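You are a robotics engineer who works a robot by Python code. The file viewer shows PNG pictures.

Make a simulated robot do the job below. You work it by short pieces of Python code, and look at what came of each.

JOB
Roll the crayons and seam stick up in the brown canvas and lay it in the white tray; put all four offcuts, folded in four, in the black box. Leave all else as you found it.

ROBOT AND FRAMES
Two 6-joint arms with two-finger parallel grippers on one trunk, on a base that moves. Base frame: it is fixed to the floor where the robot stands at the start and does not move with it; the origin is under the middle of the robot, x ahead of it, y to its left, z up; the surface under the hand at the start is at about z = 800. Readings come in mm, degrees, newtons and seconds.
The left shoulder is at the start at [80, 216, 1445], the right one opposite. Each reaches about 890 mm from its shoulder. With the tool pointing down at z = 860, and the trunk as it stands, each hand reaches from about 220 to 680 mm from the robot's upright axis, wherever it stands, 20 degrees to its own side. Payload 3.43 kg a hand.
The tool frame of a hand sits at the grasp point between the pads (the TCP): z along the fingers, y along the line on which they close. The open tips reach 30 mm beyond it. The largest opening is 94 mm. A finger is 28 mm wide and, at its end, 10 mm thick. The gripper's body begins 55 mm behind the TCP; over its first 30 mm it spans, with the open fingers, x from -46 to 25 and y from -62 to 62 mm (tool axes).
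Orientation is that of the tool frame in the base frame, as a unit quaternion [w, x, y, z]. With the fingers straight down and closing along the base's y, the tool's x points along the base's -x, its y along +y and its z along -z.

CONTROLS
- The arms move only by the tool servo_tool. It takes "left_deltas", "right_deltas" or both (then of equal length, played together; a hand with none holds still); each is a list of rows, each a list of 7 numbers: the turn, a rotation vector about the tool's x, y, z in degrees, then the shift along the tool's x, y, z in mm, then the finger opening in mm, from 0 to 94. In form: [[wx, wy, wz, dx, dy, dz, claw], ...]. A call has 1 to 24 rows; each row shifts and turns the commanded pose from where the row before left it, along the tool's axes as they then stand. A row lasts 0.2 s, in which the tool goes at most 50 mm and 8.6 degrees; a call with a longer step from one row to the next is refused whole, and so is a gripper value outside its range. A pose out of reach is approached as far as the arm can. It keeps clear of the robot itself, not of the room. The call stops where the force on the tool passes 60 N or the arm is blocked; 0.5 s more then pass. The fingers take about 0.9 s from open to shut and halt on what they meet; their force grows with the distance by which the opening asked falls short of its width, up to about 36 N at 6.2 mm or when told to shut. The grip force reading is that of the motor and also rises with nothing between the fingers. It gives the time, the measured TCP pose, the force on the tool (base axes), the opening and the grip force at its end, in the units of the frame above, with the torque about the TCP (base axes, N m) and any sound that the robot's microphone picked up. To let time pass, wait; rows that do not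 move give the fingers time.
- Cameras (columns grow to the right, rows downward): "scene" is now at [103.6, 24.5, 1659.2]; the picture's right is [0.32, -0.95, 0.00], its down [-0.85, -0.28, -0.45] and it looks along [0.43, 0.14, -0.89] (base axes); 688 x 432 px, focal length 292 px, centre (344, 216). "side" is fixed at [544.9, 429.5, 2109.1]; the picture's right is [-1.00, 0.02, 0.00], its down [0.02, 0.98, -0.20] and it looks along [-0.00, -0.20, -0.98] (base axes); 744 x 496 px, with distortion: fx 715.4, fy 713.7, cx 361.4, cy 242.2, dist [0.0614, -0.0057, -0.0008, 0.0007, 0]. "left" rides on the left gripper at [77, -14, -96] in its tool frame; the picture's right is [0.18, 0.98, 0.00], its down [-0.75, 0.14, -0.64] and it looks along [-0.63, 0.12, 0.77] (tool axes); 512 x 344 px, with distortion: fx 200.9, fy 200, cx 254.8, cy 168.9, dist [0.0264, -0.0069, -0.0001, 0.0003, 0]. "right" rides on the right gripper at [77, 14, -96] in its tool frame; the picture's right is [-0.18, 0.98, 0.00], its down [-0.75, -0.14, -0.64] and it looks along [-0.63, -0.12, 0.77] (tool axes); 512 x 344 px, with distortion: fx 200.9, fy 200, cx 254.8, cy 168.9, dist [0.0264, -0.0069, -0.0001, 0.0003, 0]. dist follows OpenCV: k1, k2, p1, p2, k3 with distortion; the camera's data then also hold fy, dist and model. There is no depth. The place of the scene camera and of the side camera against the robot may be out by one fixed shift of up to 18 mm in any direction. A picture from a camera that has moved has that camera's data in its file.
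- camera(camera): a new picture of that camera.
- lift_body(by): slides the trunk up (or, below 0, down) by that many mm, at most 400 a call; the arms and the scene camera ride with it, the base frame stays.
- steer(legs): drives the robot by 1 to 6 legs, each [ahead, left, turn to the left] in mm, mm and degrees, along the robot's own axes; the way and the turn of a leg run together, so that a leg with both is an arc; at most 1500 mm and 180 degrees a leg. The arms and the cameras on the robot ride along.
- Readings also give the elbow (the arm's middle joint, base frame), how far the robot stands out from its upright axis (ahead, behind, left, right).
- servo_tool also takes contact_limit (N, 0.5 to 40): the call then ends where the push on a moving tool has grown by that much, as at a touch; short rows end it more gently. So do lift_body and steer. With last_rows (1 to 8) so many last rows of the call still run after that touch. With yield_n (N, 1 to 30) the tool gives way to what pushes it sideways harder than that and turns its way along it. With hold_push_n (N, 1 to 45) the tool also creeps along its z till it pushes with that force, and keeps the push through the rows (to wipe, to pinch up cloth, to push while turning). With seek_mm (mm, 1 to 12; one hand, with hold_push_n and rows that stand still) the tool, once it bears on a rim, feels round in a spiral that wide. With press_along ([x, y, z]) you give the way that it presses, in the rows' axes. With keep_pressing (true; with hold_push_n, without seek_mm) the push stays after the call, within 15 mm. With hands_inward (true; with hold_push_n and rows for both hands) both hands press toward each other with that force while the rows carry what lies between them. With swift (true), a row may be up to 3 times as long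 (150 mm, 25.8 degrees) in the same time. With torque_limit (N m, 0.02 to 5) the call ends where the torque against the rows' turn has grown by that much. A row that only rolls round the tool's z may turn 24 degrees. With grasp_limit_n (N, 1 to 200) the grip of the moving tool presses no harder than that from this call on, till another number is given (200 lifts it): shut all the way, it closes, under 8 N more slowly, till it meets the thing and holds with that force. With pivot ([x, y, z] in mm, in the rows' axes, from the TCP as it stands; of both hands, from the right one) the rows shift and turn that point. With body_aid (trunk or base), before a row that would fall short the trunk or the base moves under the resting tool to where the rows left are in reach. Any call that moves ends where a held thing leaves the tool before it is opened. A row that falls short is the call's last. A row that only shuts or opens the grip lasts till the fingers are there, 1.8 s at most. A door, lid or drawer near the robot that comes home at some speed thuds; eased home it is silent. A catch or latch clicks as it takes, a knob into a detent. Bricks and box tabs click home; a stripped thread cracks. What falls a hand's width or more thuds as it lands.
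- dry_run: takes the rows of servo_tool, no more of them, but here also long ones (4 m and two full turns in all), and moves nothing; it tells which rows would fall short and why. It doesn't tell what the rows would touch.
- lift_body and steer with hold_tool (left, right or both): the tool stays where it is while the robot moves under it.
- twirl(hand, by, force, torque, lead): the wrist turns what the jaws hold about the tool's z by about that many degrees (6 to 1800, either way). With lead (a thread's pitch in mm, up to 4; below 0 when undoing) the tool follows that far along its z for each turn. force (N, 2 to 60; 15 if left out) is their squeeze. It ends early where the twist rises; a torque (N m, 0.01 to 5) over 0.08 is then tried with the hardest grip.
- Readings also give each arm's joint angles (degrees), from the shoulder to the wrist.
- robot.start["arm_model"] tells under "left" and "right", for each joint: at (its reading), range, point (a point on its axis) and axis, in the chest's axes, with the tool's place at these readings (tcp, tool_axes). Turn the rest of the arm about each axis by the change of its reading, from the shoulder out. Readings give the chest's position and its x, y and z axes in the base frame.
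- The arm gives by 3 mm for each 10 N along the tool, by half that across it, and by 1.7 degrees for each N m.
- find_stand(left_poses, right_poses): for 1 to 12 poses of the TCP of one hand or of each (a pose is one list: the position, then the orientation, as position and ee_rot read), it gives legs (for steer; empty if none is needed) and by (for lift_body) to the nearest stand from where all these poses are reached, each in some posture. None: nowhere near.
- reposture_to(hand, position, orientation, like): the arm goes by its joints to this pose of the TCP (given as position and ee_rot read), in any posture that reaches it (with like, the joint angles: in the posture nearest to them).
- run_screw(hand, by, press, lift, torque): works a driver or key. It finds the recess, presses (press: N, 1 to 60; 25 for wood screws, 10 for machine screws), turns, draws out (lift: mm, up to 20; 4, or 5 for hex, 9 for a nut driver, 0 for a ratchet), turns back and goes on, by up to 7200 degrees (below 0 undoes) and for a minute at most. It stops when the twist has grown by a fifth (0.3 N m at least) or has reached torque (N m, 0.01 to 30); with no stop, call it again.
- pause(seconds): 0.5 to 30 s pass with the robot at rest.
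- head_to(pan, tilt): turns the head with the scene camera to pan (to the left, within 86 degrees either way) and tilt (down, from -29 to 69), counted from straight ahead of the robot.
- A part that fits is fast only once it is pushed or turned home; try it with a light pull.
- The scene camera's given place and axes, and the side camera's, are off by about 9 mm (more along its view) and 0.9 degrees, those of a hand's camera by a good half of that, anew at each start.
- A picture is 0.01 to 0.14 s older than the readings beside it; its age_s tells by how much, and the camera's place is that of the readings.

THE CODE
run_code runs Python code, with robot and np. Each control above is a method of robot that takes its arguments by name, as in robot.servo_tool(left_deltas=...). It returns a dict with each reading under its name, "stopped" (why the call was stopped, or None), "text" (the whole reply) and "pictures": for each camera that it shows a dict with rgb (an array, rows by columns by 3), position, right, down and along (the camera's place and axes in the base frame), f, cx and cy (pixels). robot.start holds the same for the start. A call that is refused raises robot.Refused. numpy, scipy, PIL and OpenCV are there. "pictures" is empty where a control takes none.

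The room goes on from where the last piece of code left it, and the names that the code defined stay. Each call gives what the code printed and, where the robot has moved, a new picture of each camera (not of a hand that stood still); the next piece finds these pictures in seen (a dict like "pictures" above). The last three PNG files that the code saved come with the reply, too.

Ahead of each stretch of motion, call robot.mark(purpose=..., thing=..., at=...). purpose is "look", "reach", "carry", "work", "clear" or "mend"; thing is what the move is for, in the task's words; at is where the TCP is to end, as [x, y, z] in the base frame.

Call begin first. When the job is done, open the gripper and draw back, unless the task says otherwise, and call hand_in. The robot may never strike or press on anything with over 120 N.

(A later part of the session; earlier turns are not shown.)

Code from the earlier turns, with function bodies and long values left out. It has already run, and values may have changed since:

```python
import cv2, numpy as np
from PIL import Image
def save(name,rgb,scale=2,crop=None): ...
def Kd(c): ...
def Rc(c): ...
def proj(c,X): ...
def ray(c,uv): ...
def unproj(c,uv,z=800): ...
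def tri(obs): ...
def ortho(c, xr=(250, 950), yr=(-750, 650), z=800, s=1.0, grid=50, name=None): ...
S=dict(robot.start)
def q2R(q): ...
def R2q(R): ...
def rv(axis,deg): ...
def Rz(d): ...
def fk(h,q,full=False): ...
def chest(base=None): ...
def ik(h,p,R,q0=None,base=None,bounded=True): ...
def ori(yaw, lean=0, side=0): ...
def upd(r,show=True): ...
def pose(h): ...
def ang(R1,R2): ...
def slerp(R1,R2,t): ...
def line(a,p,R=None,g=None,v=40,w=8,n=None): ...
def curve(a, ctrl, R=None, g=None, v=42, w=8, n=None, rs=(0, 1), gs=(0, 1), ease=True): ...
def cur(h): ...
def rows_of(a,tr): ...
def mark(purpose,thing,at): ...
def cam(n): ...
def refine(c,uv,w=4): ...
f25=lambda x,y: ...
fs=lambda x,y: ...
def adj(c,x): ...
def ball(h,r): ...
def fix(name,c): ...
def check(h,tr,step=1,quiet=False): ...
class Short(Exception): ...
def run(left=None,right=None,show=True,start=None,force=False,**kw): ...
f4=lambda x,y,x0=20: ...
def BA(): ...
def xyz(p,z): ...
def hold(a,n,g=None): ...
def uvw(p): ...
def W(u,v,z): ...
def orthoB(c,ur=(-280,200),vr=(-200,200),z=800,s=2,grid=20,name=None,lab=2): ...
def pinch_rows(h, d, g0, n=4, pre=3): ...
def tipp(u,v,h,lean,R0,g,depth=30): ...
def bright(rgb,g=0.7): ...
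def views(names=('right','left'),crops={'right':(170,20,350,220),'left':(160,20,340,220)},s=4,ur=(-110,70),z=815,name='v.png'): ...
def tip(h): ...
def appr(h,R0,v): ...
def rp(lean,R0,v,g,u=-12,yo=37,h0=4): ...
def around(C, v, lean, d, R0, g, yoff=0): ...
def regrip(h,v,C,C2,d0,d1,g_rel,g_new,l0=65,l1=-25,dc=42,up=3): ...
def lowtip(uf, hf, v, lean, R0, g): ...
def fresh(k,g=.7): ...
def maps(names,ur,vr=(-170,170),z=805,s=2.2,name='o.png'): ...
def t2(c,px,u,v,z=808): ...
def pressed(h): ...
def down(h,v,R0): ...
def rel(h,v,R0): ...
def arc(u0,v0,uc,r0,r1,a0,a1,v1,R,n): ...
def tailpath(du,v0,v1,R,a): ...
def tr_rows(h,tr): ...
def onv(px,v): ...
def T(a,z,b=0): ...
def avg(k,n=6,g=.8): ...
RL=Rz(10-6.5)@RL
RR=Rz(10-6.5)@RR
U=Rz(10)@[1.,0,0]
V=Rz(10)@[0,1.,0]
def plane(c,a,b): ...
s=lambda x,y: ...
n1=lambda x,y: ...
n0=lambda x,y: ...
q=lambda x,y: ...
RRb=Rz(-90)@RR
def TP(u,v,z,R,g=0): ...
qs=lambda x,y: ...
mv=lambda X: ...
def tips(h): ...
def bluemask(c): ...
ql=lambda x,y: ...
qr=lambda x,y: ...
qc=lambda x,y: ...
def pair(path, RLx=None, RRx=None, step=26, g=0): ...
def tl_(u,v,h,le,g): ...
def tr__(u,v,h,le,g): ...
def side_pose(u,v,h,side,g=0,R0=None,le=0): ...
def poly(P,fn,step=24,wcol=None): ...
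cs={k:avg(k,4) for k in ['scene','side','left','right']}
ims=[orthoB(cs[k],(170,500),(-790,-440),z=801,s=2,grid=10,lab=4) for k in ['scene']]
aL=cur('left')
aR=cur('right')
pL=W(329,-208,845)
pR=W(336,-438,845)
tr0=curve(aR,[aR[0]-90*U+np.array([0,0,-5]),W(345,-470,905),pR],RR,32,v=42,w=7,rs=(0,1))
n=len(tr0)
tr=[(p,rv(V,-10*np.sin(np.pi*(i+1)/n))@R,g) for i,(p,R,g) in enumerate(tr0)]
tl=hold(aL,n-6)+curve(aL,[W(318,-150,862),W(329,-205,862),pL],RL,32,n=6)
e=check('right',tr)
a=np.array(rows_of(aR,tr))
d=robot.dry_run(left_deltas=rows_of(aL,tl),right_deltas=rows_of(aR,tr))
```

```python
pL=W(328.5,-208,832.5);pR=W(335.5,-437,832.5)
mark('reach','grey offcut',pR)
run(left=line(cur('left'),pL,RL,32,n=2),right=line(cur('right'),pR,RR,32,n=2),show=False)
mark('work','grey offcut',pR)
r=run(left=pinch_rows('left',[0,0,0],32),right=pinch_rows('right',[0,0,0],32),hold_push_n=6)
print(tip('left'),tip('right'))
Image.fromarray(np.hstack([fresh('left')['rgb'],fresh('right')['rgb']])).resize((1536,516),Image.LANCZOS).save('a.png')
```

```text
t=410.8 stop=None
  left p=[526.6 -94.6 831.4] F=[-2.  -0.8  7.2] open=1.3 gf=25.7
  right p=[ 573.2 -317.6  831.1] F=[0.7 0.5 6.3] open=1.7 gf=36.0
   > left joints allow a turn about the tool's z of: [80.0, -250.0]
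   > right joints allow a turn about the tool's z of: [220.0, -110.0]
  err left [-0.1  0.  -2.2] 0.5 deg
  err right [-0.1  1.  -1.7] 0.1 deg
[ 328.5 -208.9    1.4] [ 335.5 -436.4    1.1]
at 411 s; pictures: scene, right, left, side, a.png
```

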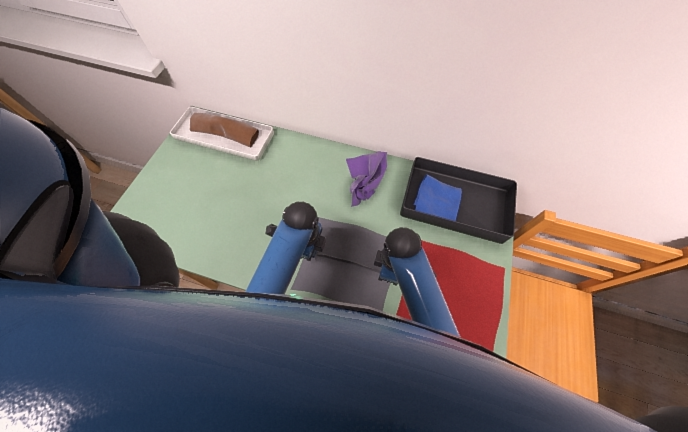

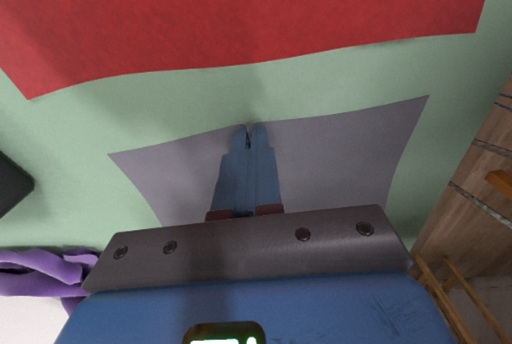

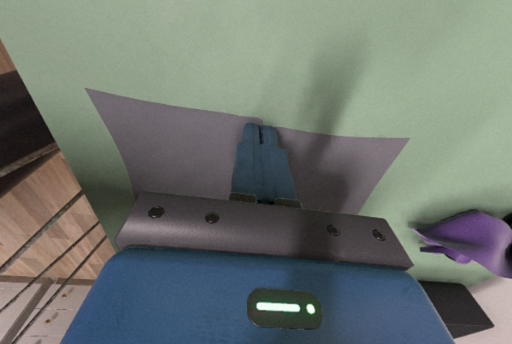

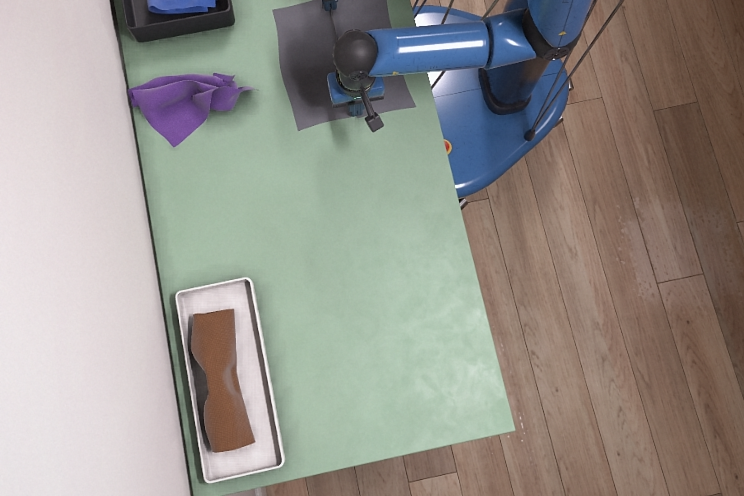

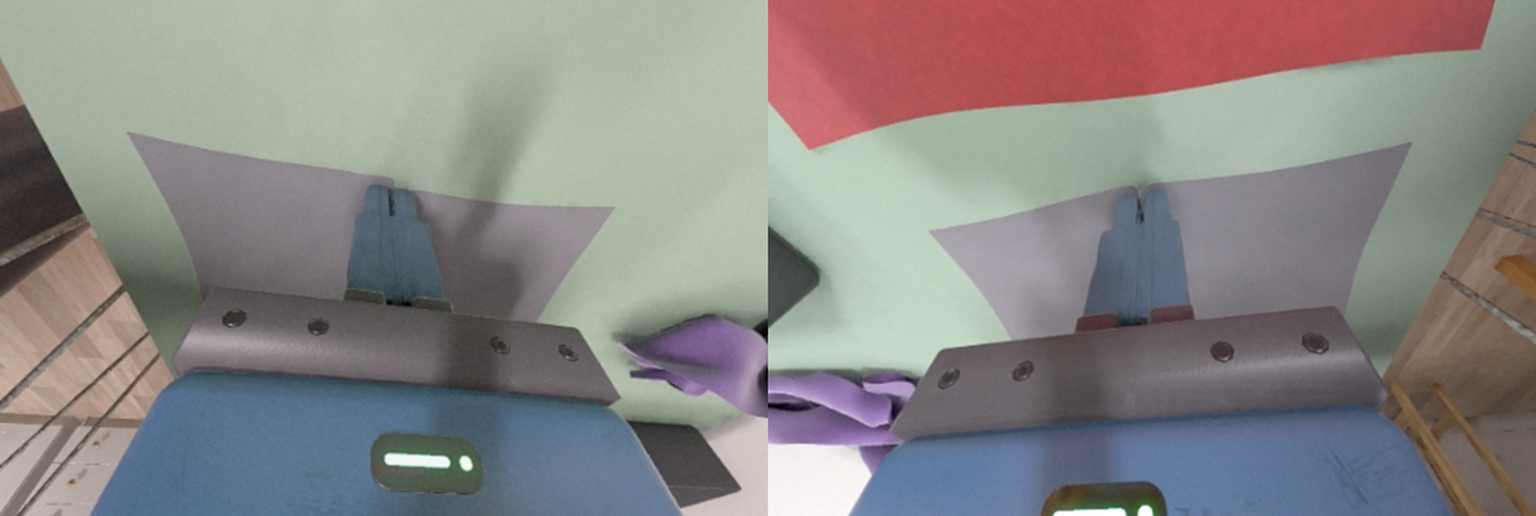

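```python
maps(['left','right'],(180,490),(-480,-160),z=801,s=2.2)
vc=-322.5;sp=227
tl,tr=pair([(332,2,vc,sp,0),(334,40,vc,sp,2),(350,95,vc,sp,12),(385,130,vc,sp,20),(432,138,vc,sp,22)],step=24)
n=len(tl)
tl=[(p-3.5*U*max(0,1-(i+1)/5),R,g) for i,(p,R,g) in enumerate(tl)];tr=[(p+3.5*U*max(0,1-(i+1)/5),R,g) for i,(p,R,g) in enumerate(tr)]
tl2,tr2=pair([(432,138,vc,sp,22),(420,112,vc,sp,24),(392,92,vc,sp,28),(325,28,vc,sp,40),(305,13,vc,sp,42)],step=18)
d=robot.dry_run(left_deltas=rows_of(cur('left'),tl+tl2),right_deltas=rows_of(cur('right'),tr+tr2));print(d['text'],len(tl),len(tl2))
if 'short' not in d['text']:
    mark('work','grey offcut',tr[-1][0])
    r=run(left=tl,right=tr,start={h:pressed(h) for h in('left','right')})
    Image.fromarray(np.hstack([fresh('left')['rgb'],fresh('right')['rgb']])).resize((1536,516),Image.LANCZOS).save('a.png')
```

```text
right hand would fall short: row 19, 20 (row 19: the arm would meet the robot's body; short by 9.0 mm and 1.0 degrees; no clear posture reaches the last pose from here; it does with the base 0.0 mm ahead and 100.0 to the left; it does with the tool turned by [-3.0, 15.0, 0.0] degrees about the base axes; with body_aid the robot looks for a place from which the rows are in reach) 9 11
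at 411 s; pictures: scene, side, o.png
```

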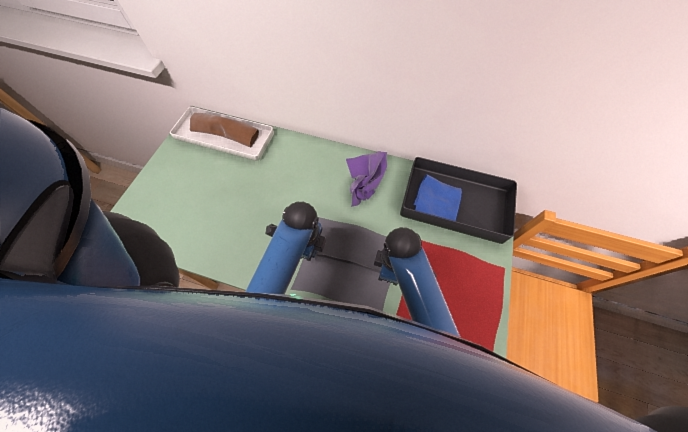

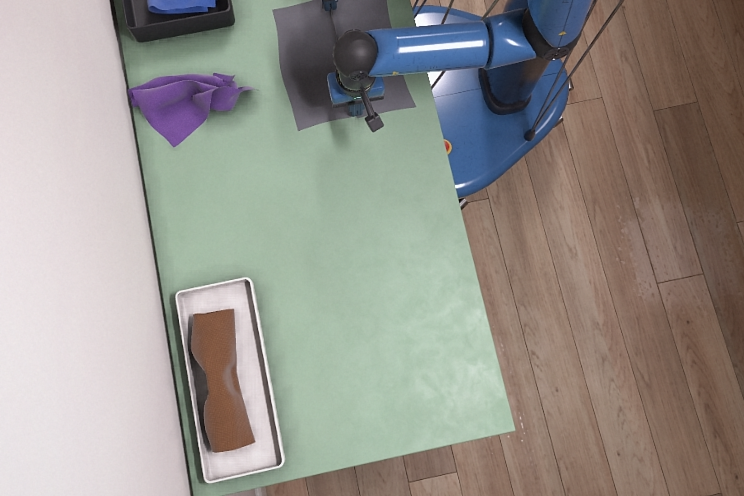

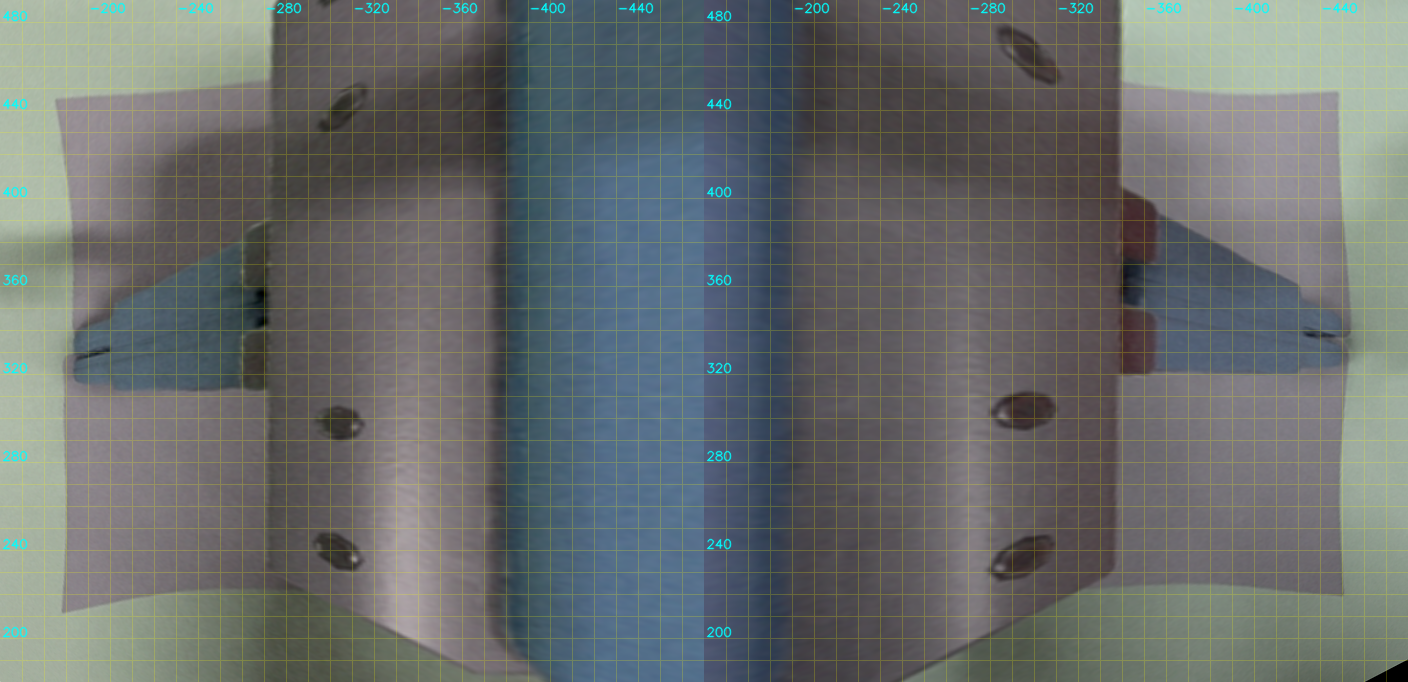

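```python
tl,tr=pair([(332,2,vc,sp,0),(334,40,vc,sp,2),(352,95,vc,sp,12),(395,130,vc,sp,20),(465,136,vc,sp,22)],step=24)
tl=[(p-3.5*U*max(0,1-(i+1)/5),R,g) for i,(p,R,g) in enumerate(tl)];tr=[(p+3.5*U*max(0,1-(i+1)/5),R,g) for i,(p,R,g) in enumerate(tr)]
tl2,tr2=pair([(465,136,vc,sp,22),(453,112,vc,sp,24),(425,92,vc,sp,28),(358,28,vc,sp,35),(338,12,vc,sp,36)],step=18)
tl3,tr3=pair([(338,12,vc,sp,36),(320,36,vc,sp,34),(320,60,vc,sp,20)],step=30,g=16)
d=robot.dry_run(left_deltas=rows_of(cur('left'),tl+tl2+tl3),right_deltas=rows_of(cur('right'),tr+tr2+tr3));print(d['text'],len(tl),len(tl2),len(tl3))
if 'short' not in d['text']:
    mark('work','grey offcut',tr[-1][0])
    r=run(left=tl,right=tr,start={h:pressed(h) for h in('left','right')})
    Image.fromarray(np.hstack([fresh('left')['rgb'],fresh('right')['rgb']])).resize((1536,516),Image.LANCZOS).save('a.png')
```

```text
every row is in reach 10 10 4
t=413.4 stop=None
  left p=[651.4 -72.4 963.6] F=[-1.   1.5  1.3] open=1.3 gf=25.7
  right p=[ 690.2 -296.9  964.8] F=[-0.7  1.1  1.1] open=1.7 gf=35.7
   > left joints allow a turn about the tool's z of: [80.0, -260.0]
   > right joints allow a turn about the tool's z of: [230.0, -110.0]
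  err left [ 1.2  0.6 -0.2] 0.6 deg
  err right [ 0.6 -0.3  1. ] 0.3 deg
at 414 s; pictures: scene, right, left, side, a.png
```

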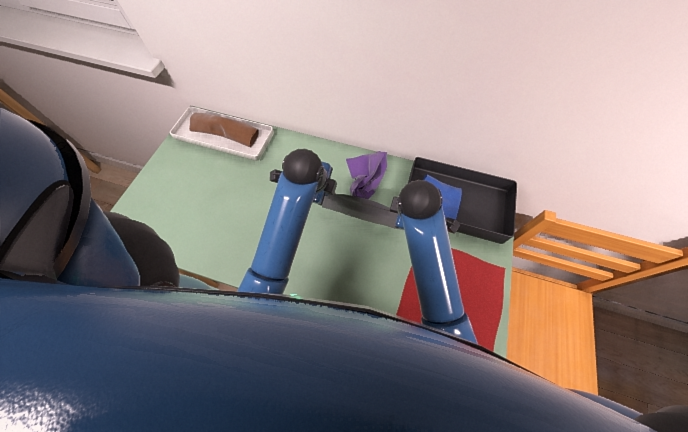

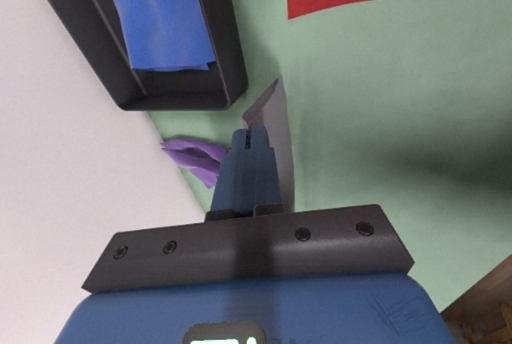

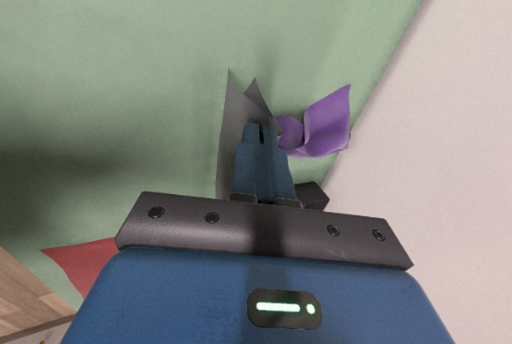

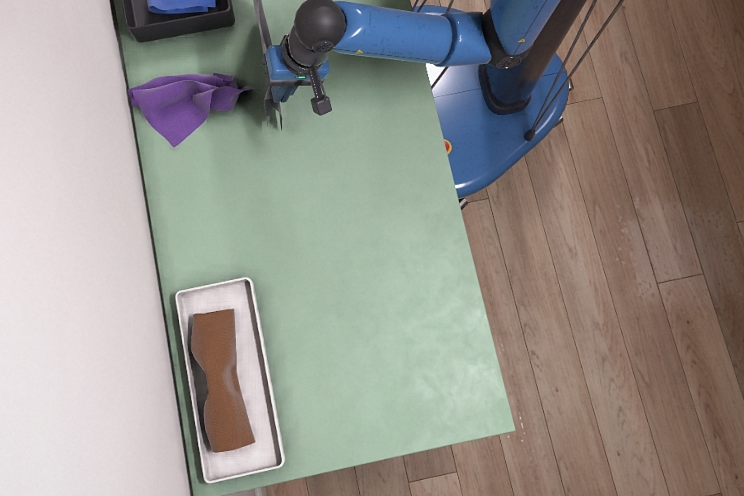

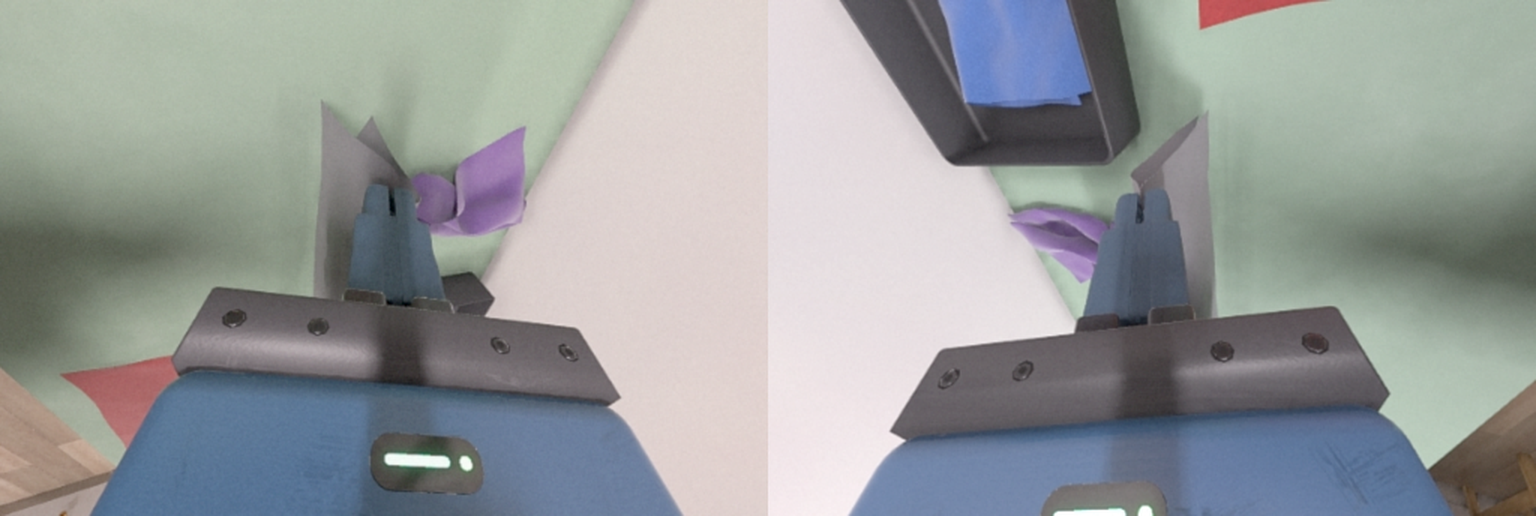

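```python
tl2,tr2=pair([(465,136,vc,sp,22),(459,114,vc,sp,24),(430,99,vc,sp,27),(355,26,vc,sp,35),(338,12,vc,sp,36)],step=17)
mark('work','grey offcut',tr2[-1][0])
r=run(left=tl2,right=tr2)
Image.fromarray(np.hstack([fresh('left')['rgb'],fresh('right')['rgb']])).resize((1536,516),Image.LANCZOS).save('a.png')
maps(['side','left','right'],(290,500),(-480,-160),z=803,s=1.7)
```

```text
t=416.9 stop=None
  left p=[519.3 -96.5 836.3] F=[0.  0.  3.5] open=1.3 gf=25.5
  right p=[ 558.3 -319.5  835.3] F=[ 2.   3.  -0.3] open=1.7 gf=35.9
   > left joints allow a turn about the tool's z of: [90.0, -250.0]
   > right joints allow a turn about the tool's z of: [200.0, -140.0]
  err left [ 0.5 -0.3  0. ] 0.2 deg
  err right [ 0.1  0.2 -1. ] 0.2 deg
at 417 s; pictures: scene, right, left, side, a.png, o.png
```

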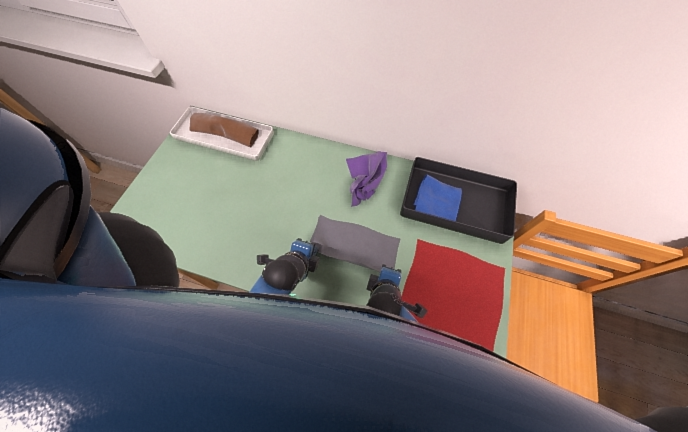

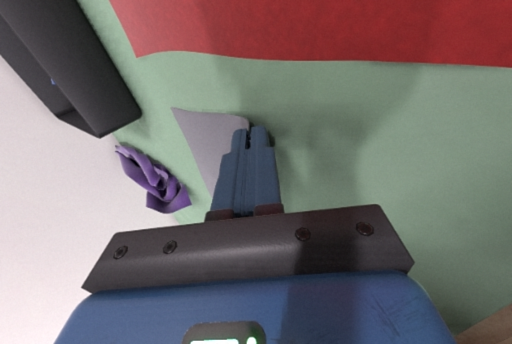

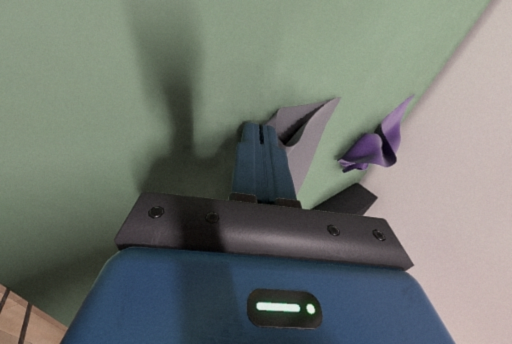

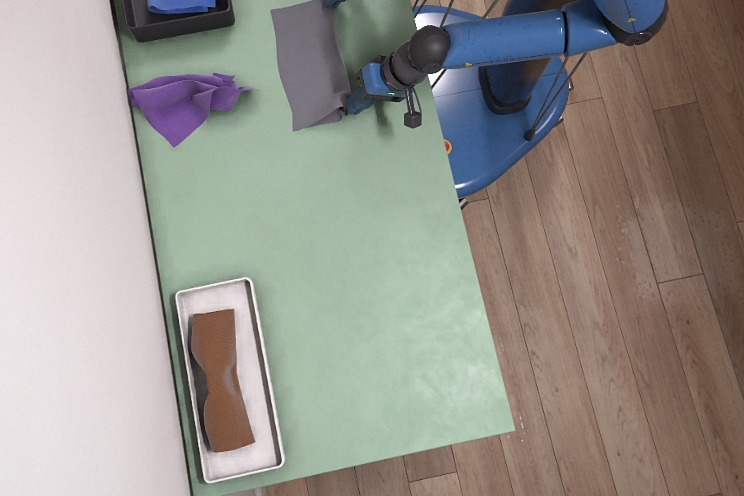

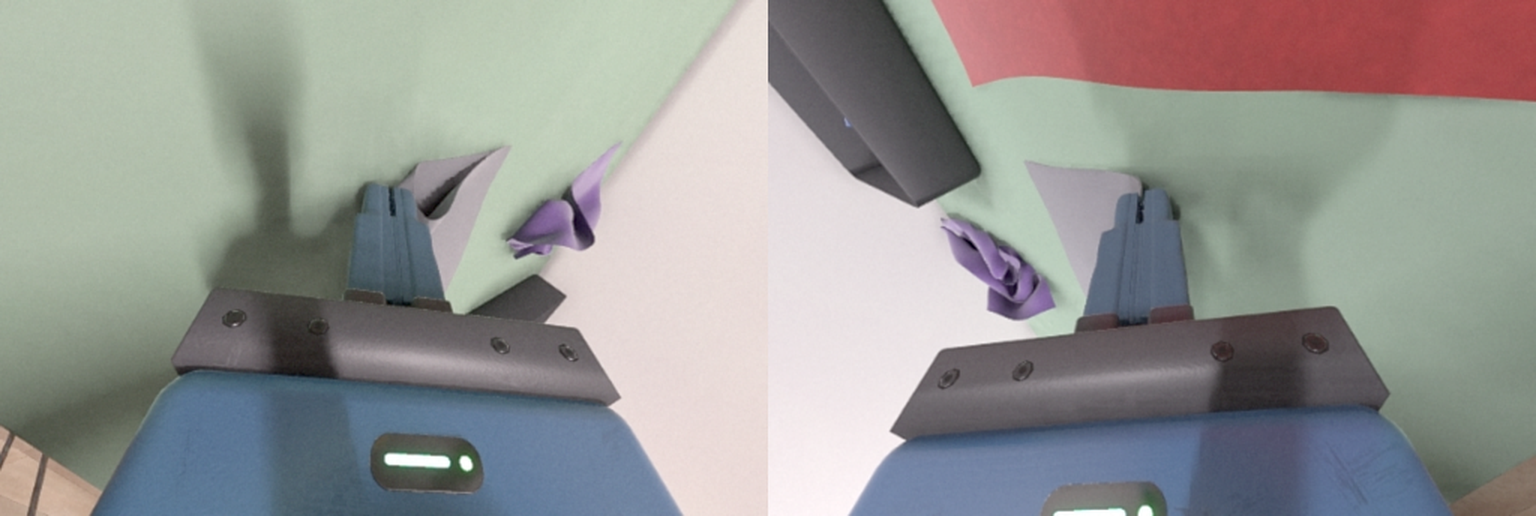

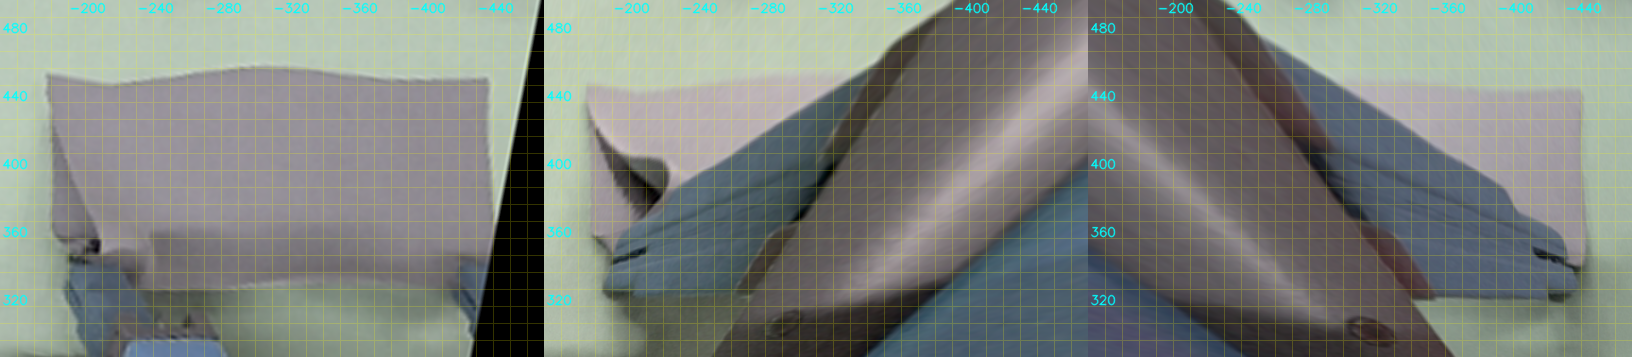

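```python
save('a.png',avg('left',4)['rgb'],6,(220,70,380,210))
save('b.png',avg('side',4)['rgb'],7,(255,0,395,145))
```

```text
at 417 s; pictures: a.png, b.png
```

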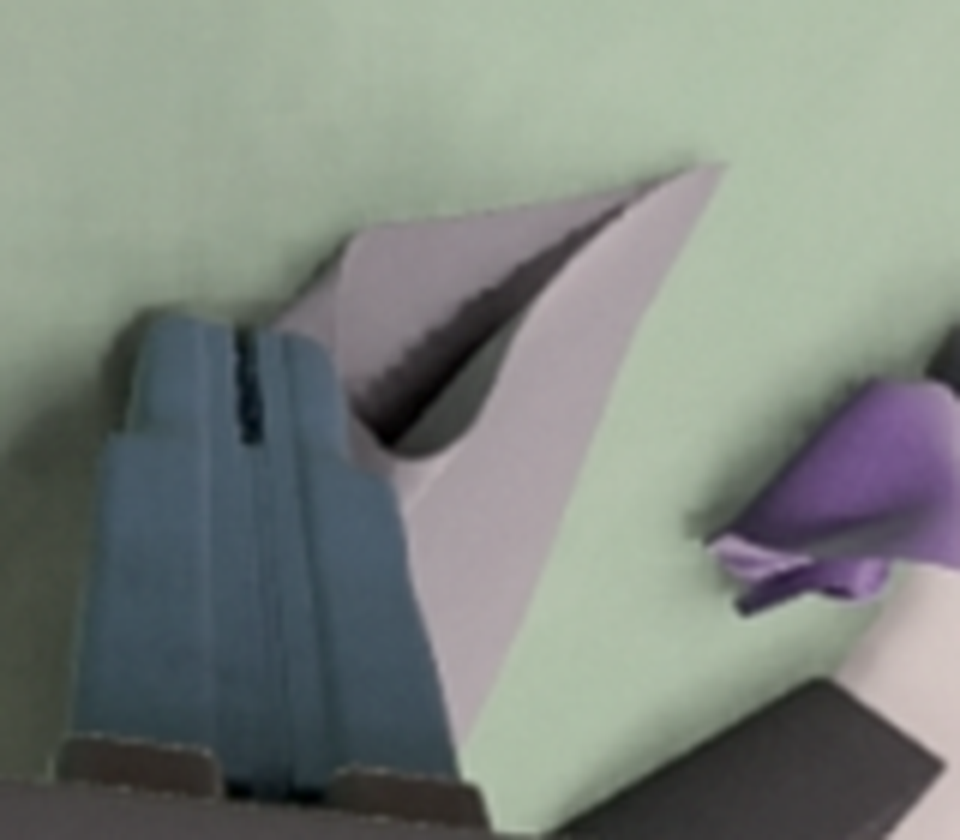

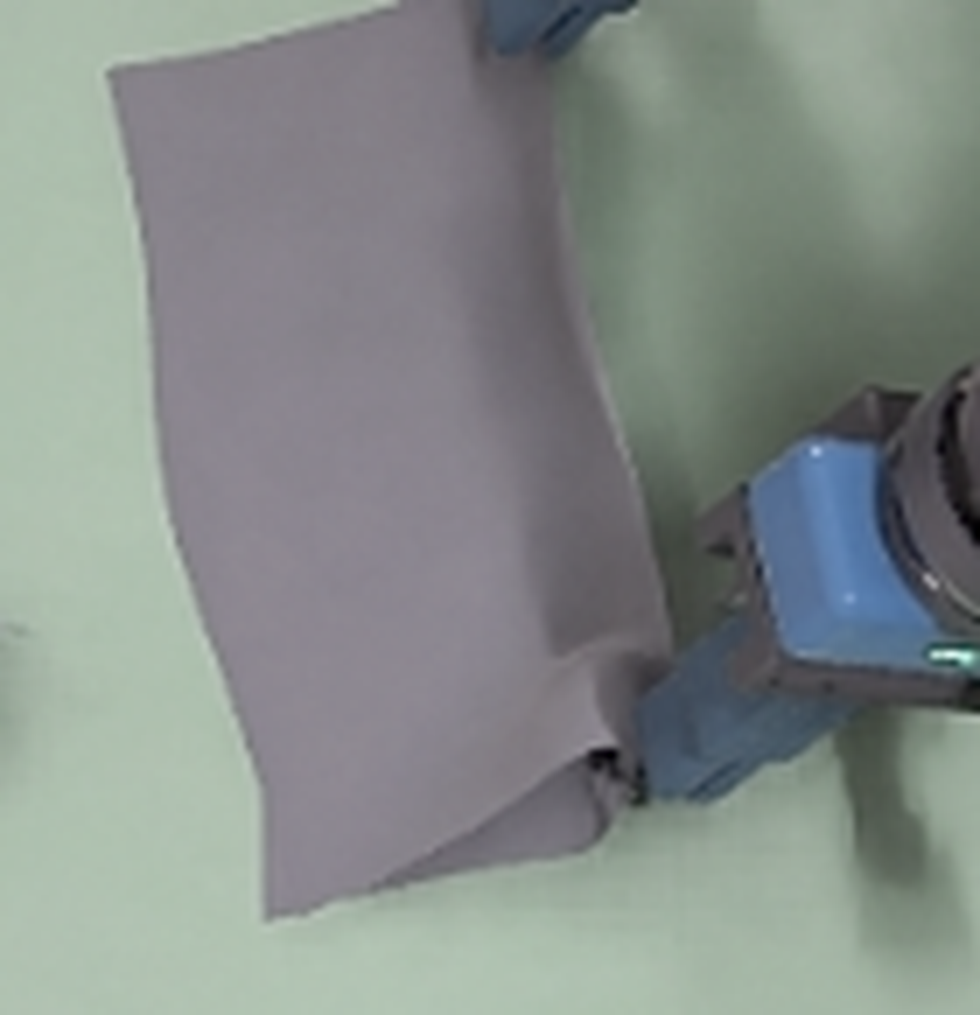

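```python
tl,tr=pair([(338,12,vc,sp,36),(328,11,vc,sp,35)],step=6)
tl+=hold(tl[-1],4,17);tr+=hold(tr[-1],4,17)
tl3,tr3=pair([(328,11,vc,sp,35),(314,28,vc,sp,32),(312,52,vc,sp,20)],step=15,g=17)
tl+=tl3;tr+=tr3
d=robot.dry_run(left_deltas=rows_of(cur('left'),tl),right_deltas=rows_of(cur('right'),tr));print(d['text'],len(tl))
if 'short' not in d['text']:
    mark('clear','grey offcut',tr[-1][0])
    r=run(left=tl,right=tr)
    maps(['side','left','right'],(290,500),(-480,-160),z=803,s=1.7)
    save('b.png',avg('side',4)['rgb'],6,(255,0,395,145))
```

```text
every row is in reach 10
t=419.8 stop=None
  left p=[500.5 -99.6 880.3] F=[-1.1  0.9  1.8] open=17.5 gf=0.0
  right p=[ 540.4 -322.5  880.7] F=[1.  0.6 0.5] open=16.7 gf=0.0
   > left joints allow a turn about the tool's z of: [90.0, -250.0]
   > right joints allow a turn about the tool's z of: [210.0, -130.0]
  err left [ 0.1 -0.2  0.1] 0.2 deg
  err right [0.5 0.5 0.5] 0.2 deg
at 420 s; pictures: scene, right, left, side, o.png, b.png
```

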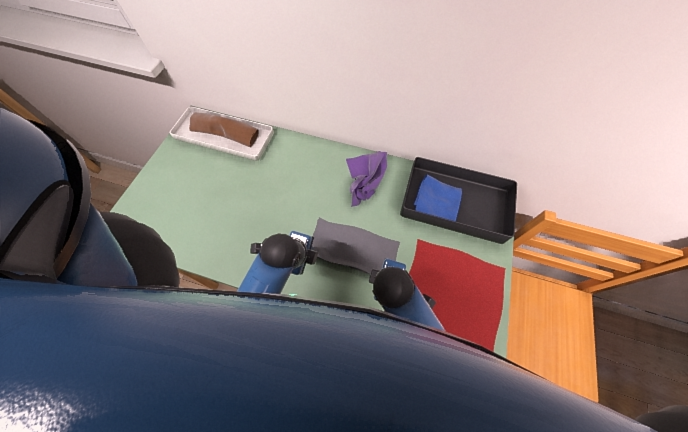

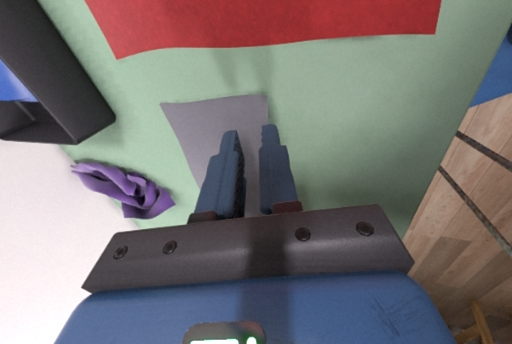

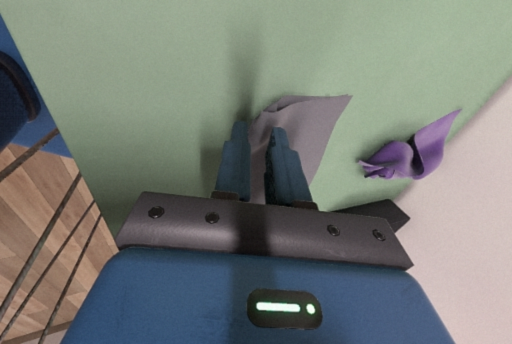

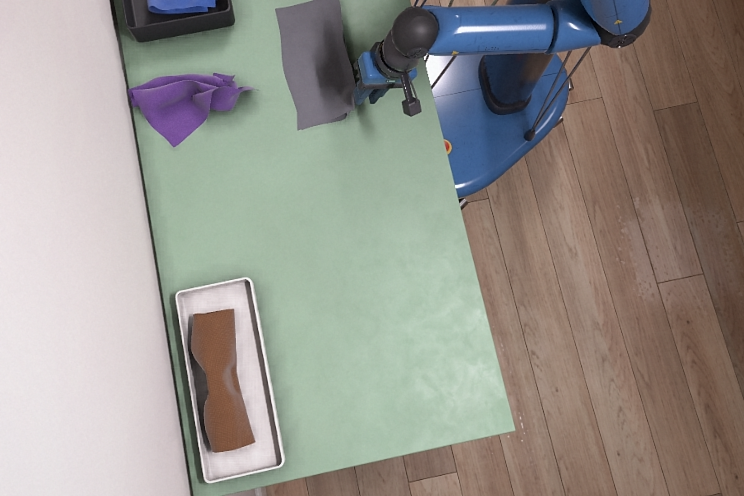

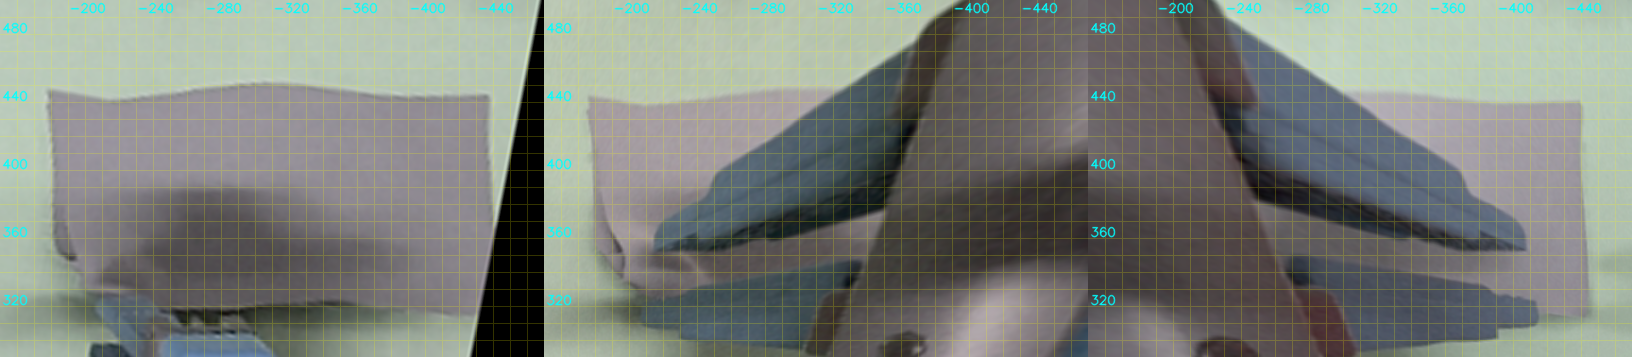

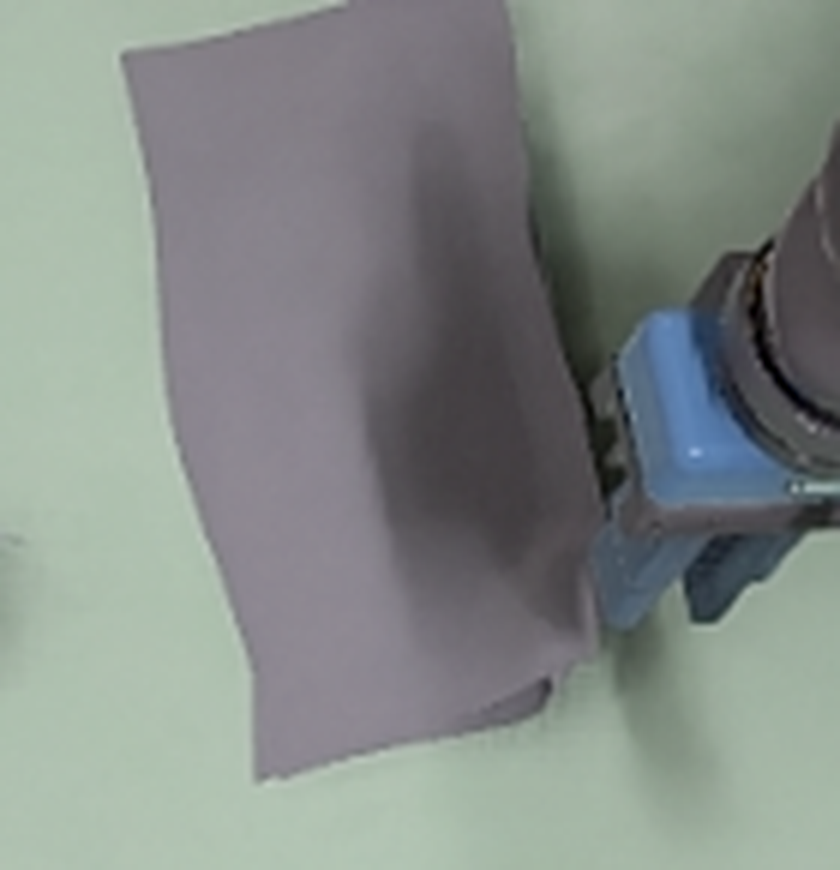

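```python
save('a.png',avg('left',6)['rgb'],6,(200,70,370,220))
save('b.png',avg('scene',6)['rgb'],8,(290,205,410,295))
```

```text
at 420 s; pictures: a.png, b.png
```

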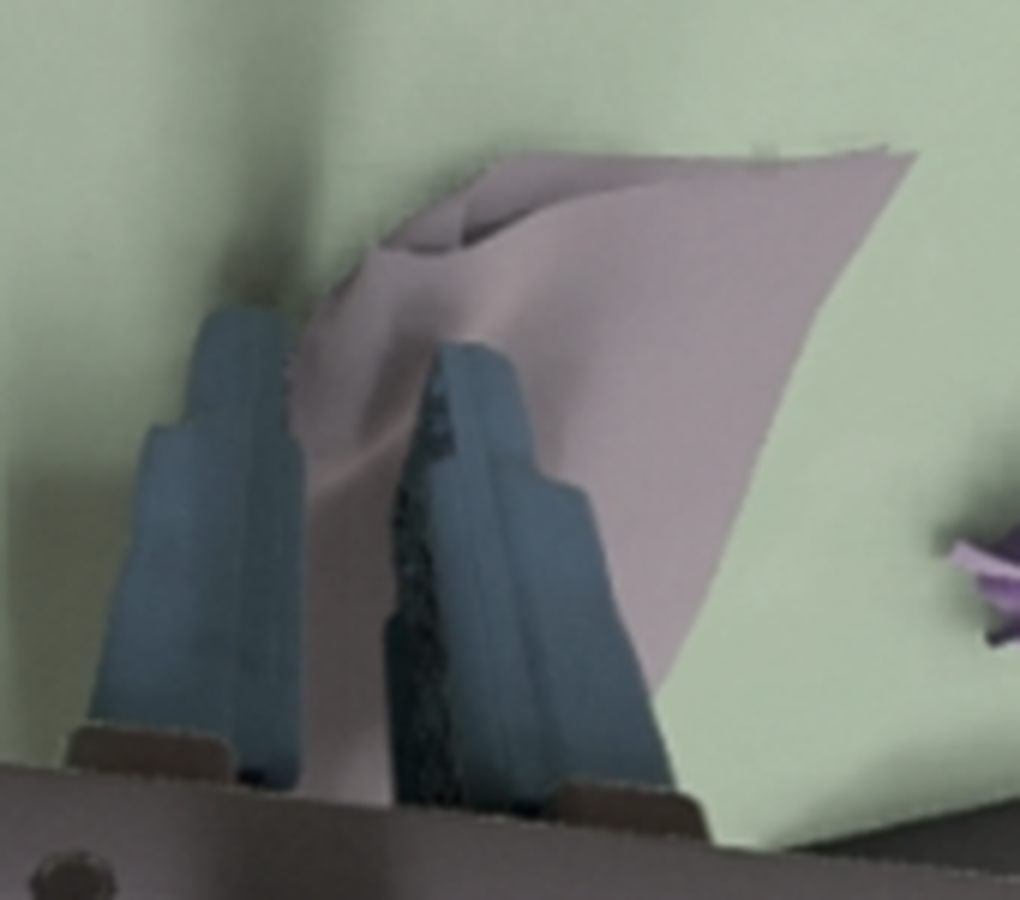

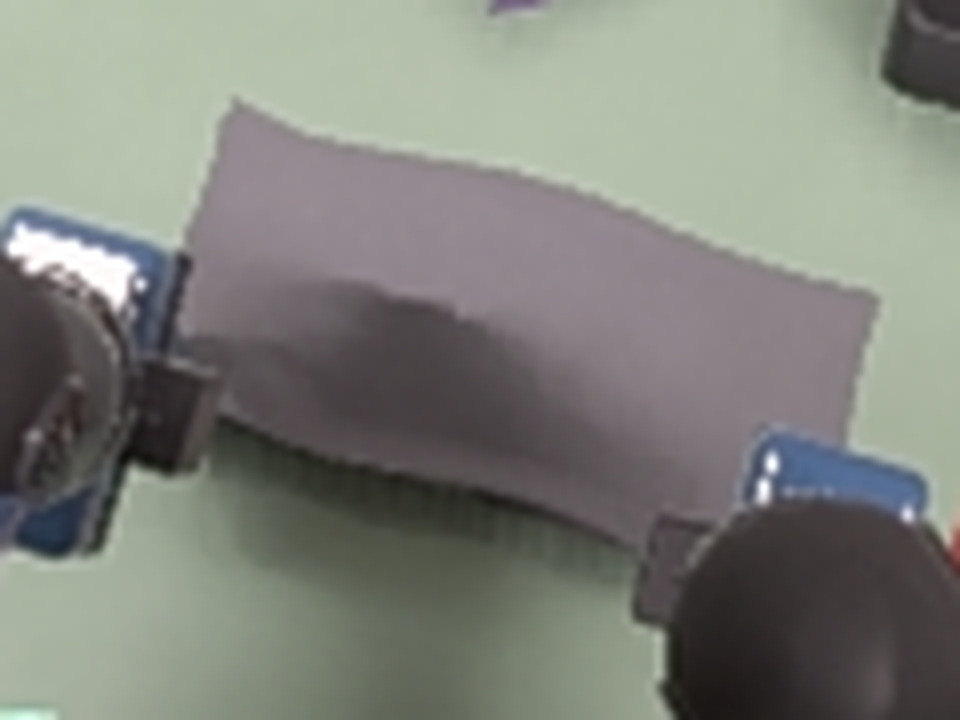

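```python
aL=cur('left');aR=cur('right')
pR=W(334,-319,848)
tr=curve(aR,[W(325,-400,885),W(334,-325,880),pR],RRb,84,v=40,w=7.8)
tl=curve(aL,[W(320,-150,890),W(335,-115,890)],RL,32,n=6)
tl+=hold(tl[-1],len(tr)-len(tl))
check('right',tr);check('left',tl)
d=robot.dry_run(left_deltas=rows_of(aL,tl),right_deltas=rows_of(aR,tr));print(d['text'],len(tr))
if 'short' not in d['text']:
    mark('reach','grey offcut',pR)
    r=run(left=tl,right=tr)
    maps(['side','left','right'],(290,500),(-480,-160),z=803,s=1.7)
    save('b.png',avg('right',4)['rgb'],2.4)
```

```text
check right n 12 err 0.0 jump 8 end [-49.7   6.6  91.8  -0.  -98.4  49.8] J6min -102 J4min 92
check left n 12 err 0.0 jump 6 end [  16.4  -12.8  119.9   -0.  -107.  -106.5] J6min -107 J4min 120
every row is in reach 12
t=422.5 stop=None
  left p=[516.6  -0.9 889.5] F=[-1.3  0.1  0.4] open=32.5 gf=0.1
  right p=[ 551.6 -202.6  847. ] F=[0.6 1.8 1.4] open=83.8 gf=0.1
   > left joints allow a turn about the tool's z of: [60.0, -270.0]
   > right joints allow a turn about the tool's z of: [120.0, -220.0]
  err left [-0.3  0.2 -0.5] 0.4 deg
  err right [ 0.3 -0.4 -1. ] 0.4 deg
at 423 s; pictures: scene, right, left, side, o.png, b.png
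```

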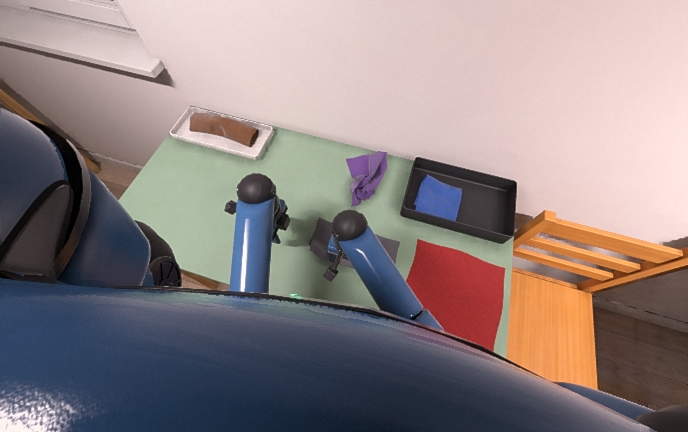

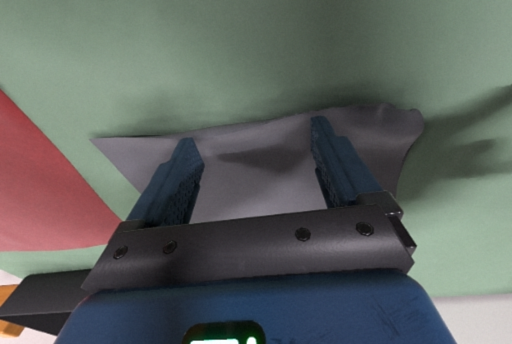

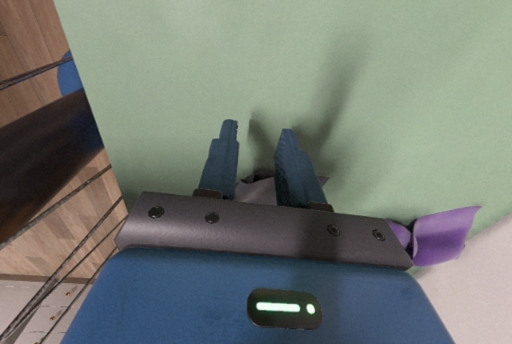

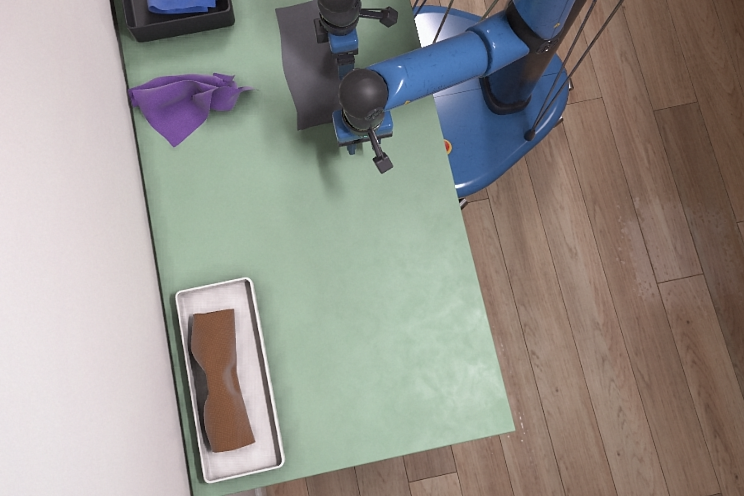

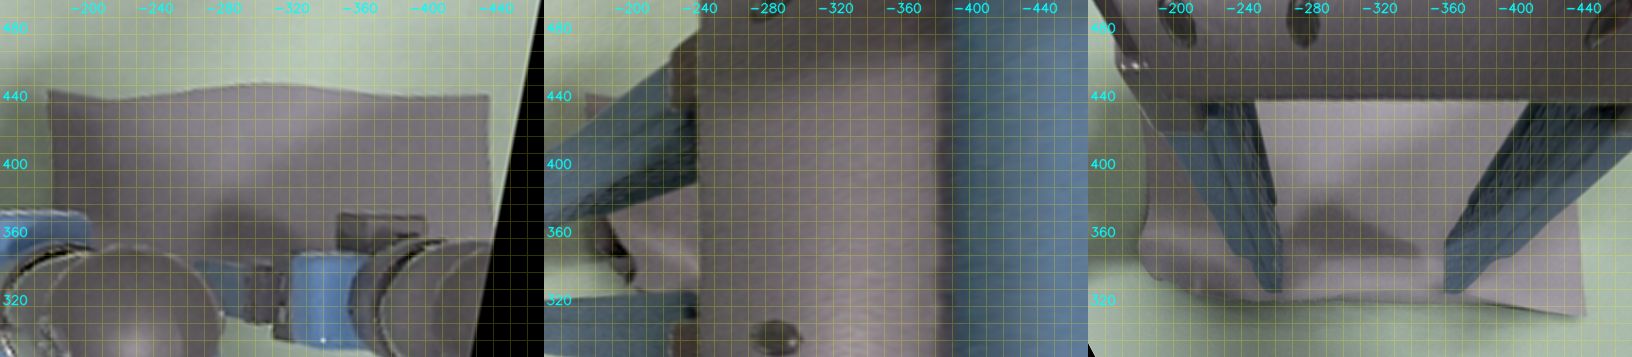

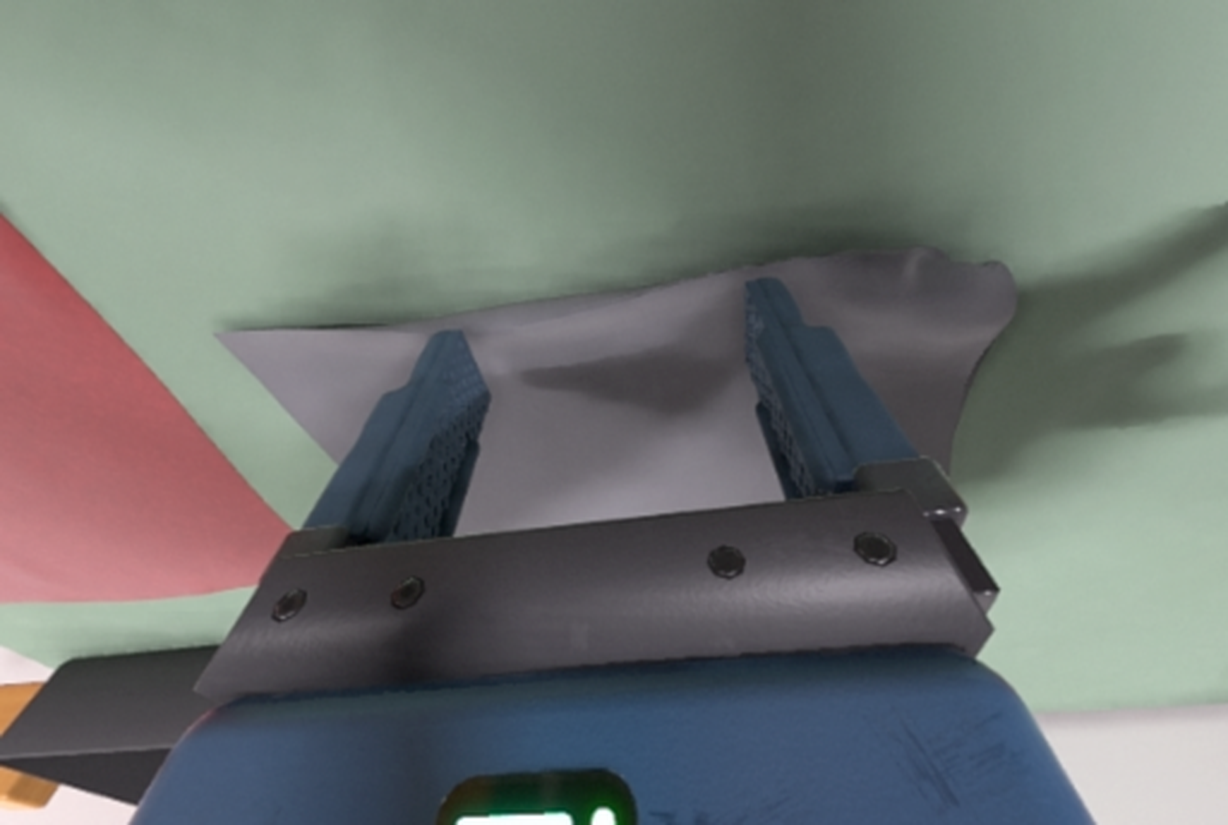

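```python
pR=W(336,-319.5,833)
mark('reach','grey offcut',pR)
run(right=line(cur('right'),pR,RRb,84,n=2),show=False)
a=cur('right')
t=hold(a,3,84)+[(a[0],a[1],g) for g in (73,62,51,40,29,18,18,18)]
mark('work','grey offcut',pR)
r=run(right=t,hold_push_n=5)
print(tip('right'))
maps(['side','right'],(290,500),(-480,-160),z=803,s=2.2)
save('b.png',avg('right',4)['rgb'],2.4)
```

```text
t=436.8 stop=None
  left p=[516.4  -0.9 889.7] F=[-1.3  0.   0.5] open=32.5 gf=0.0
  right p=[ 553.  -202.1  832. ] F=[1.5 0.7 5. ] open=16.7 gf=0.8
   > right joints allow a turn about the tool's z of: [120.0, -220.0]
  err right [-0.3  0.6 -1.6] 0.5 deg
[ 335.6 -319.1    2. ]
at 437 s; pictures: scene, right, side, o.png, b.png
```

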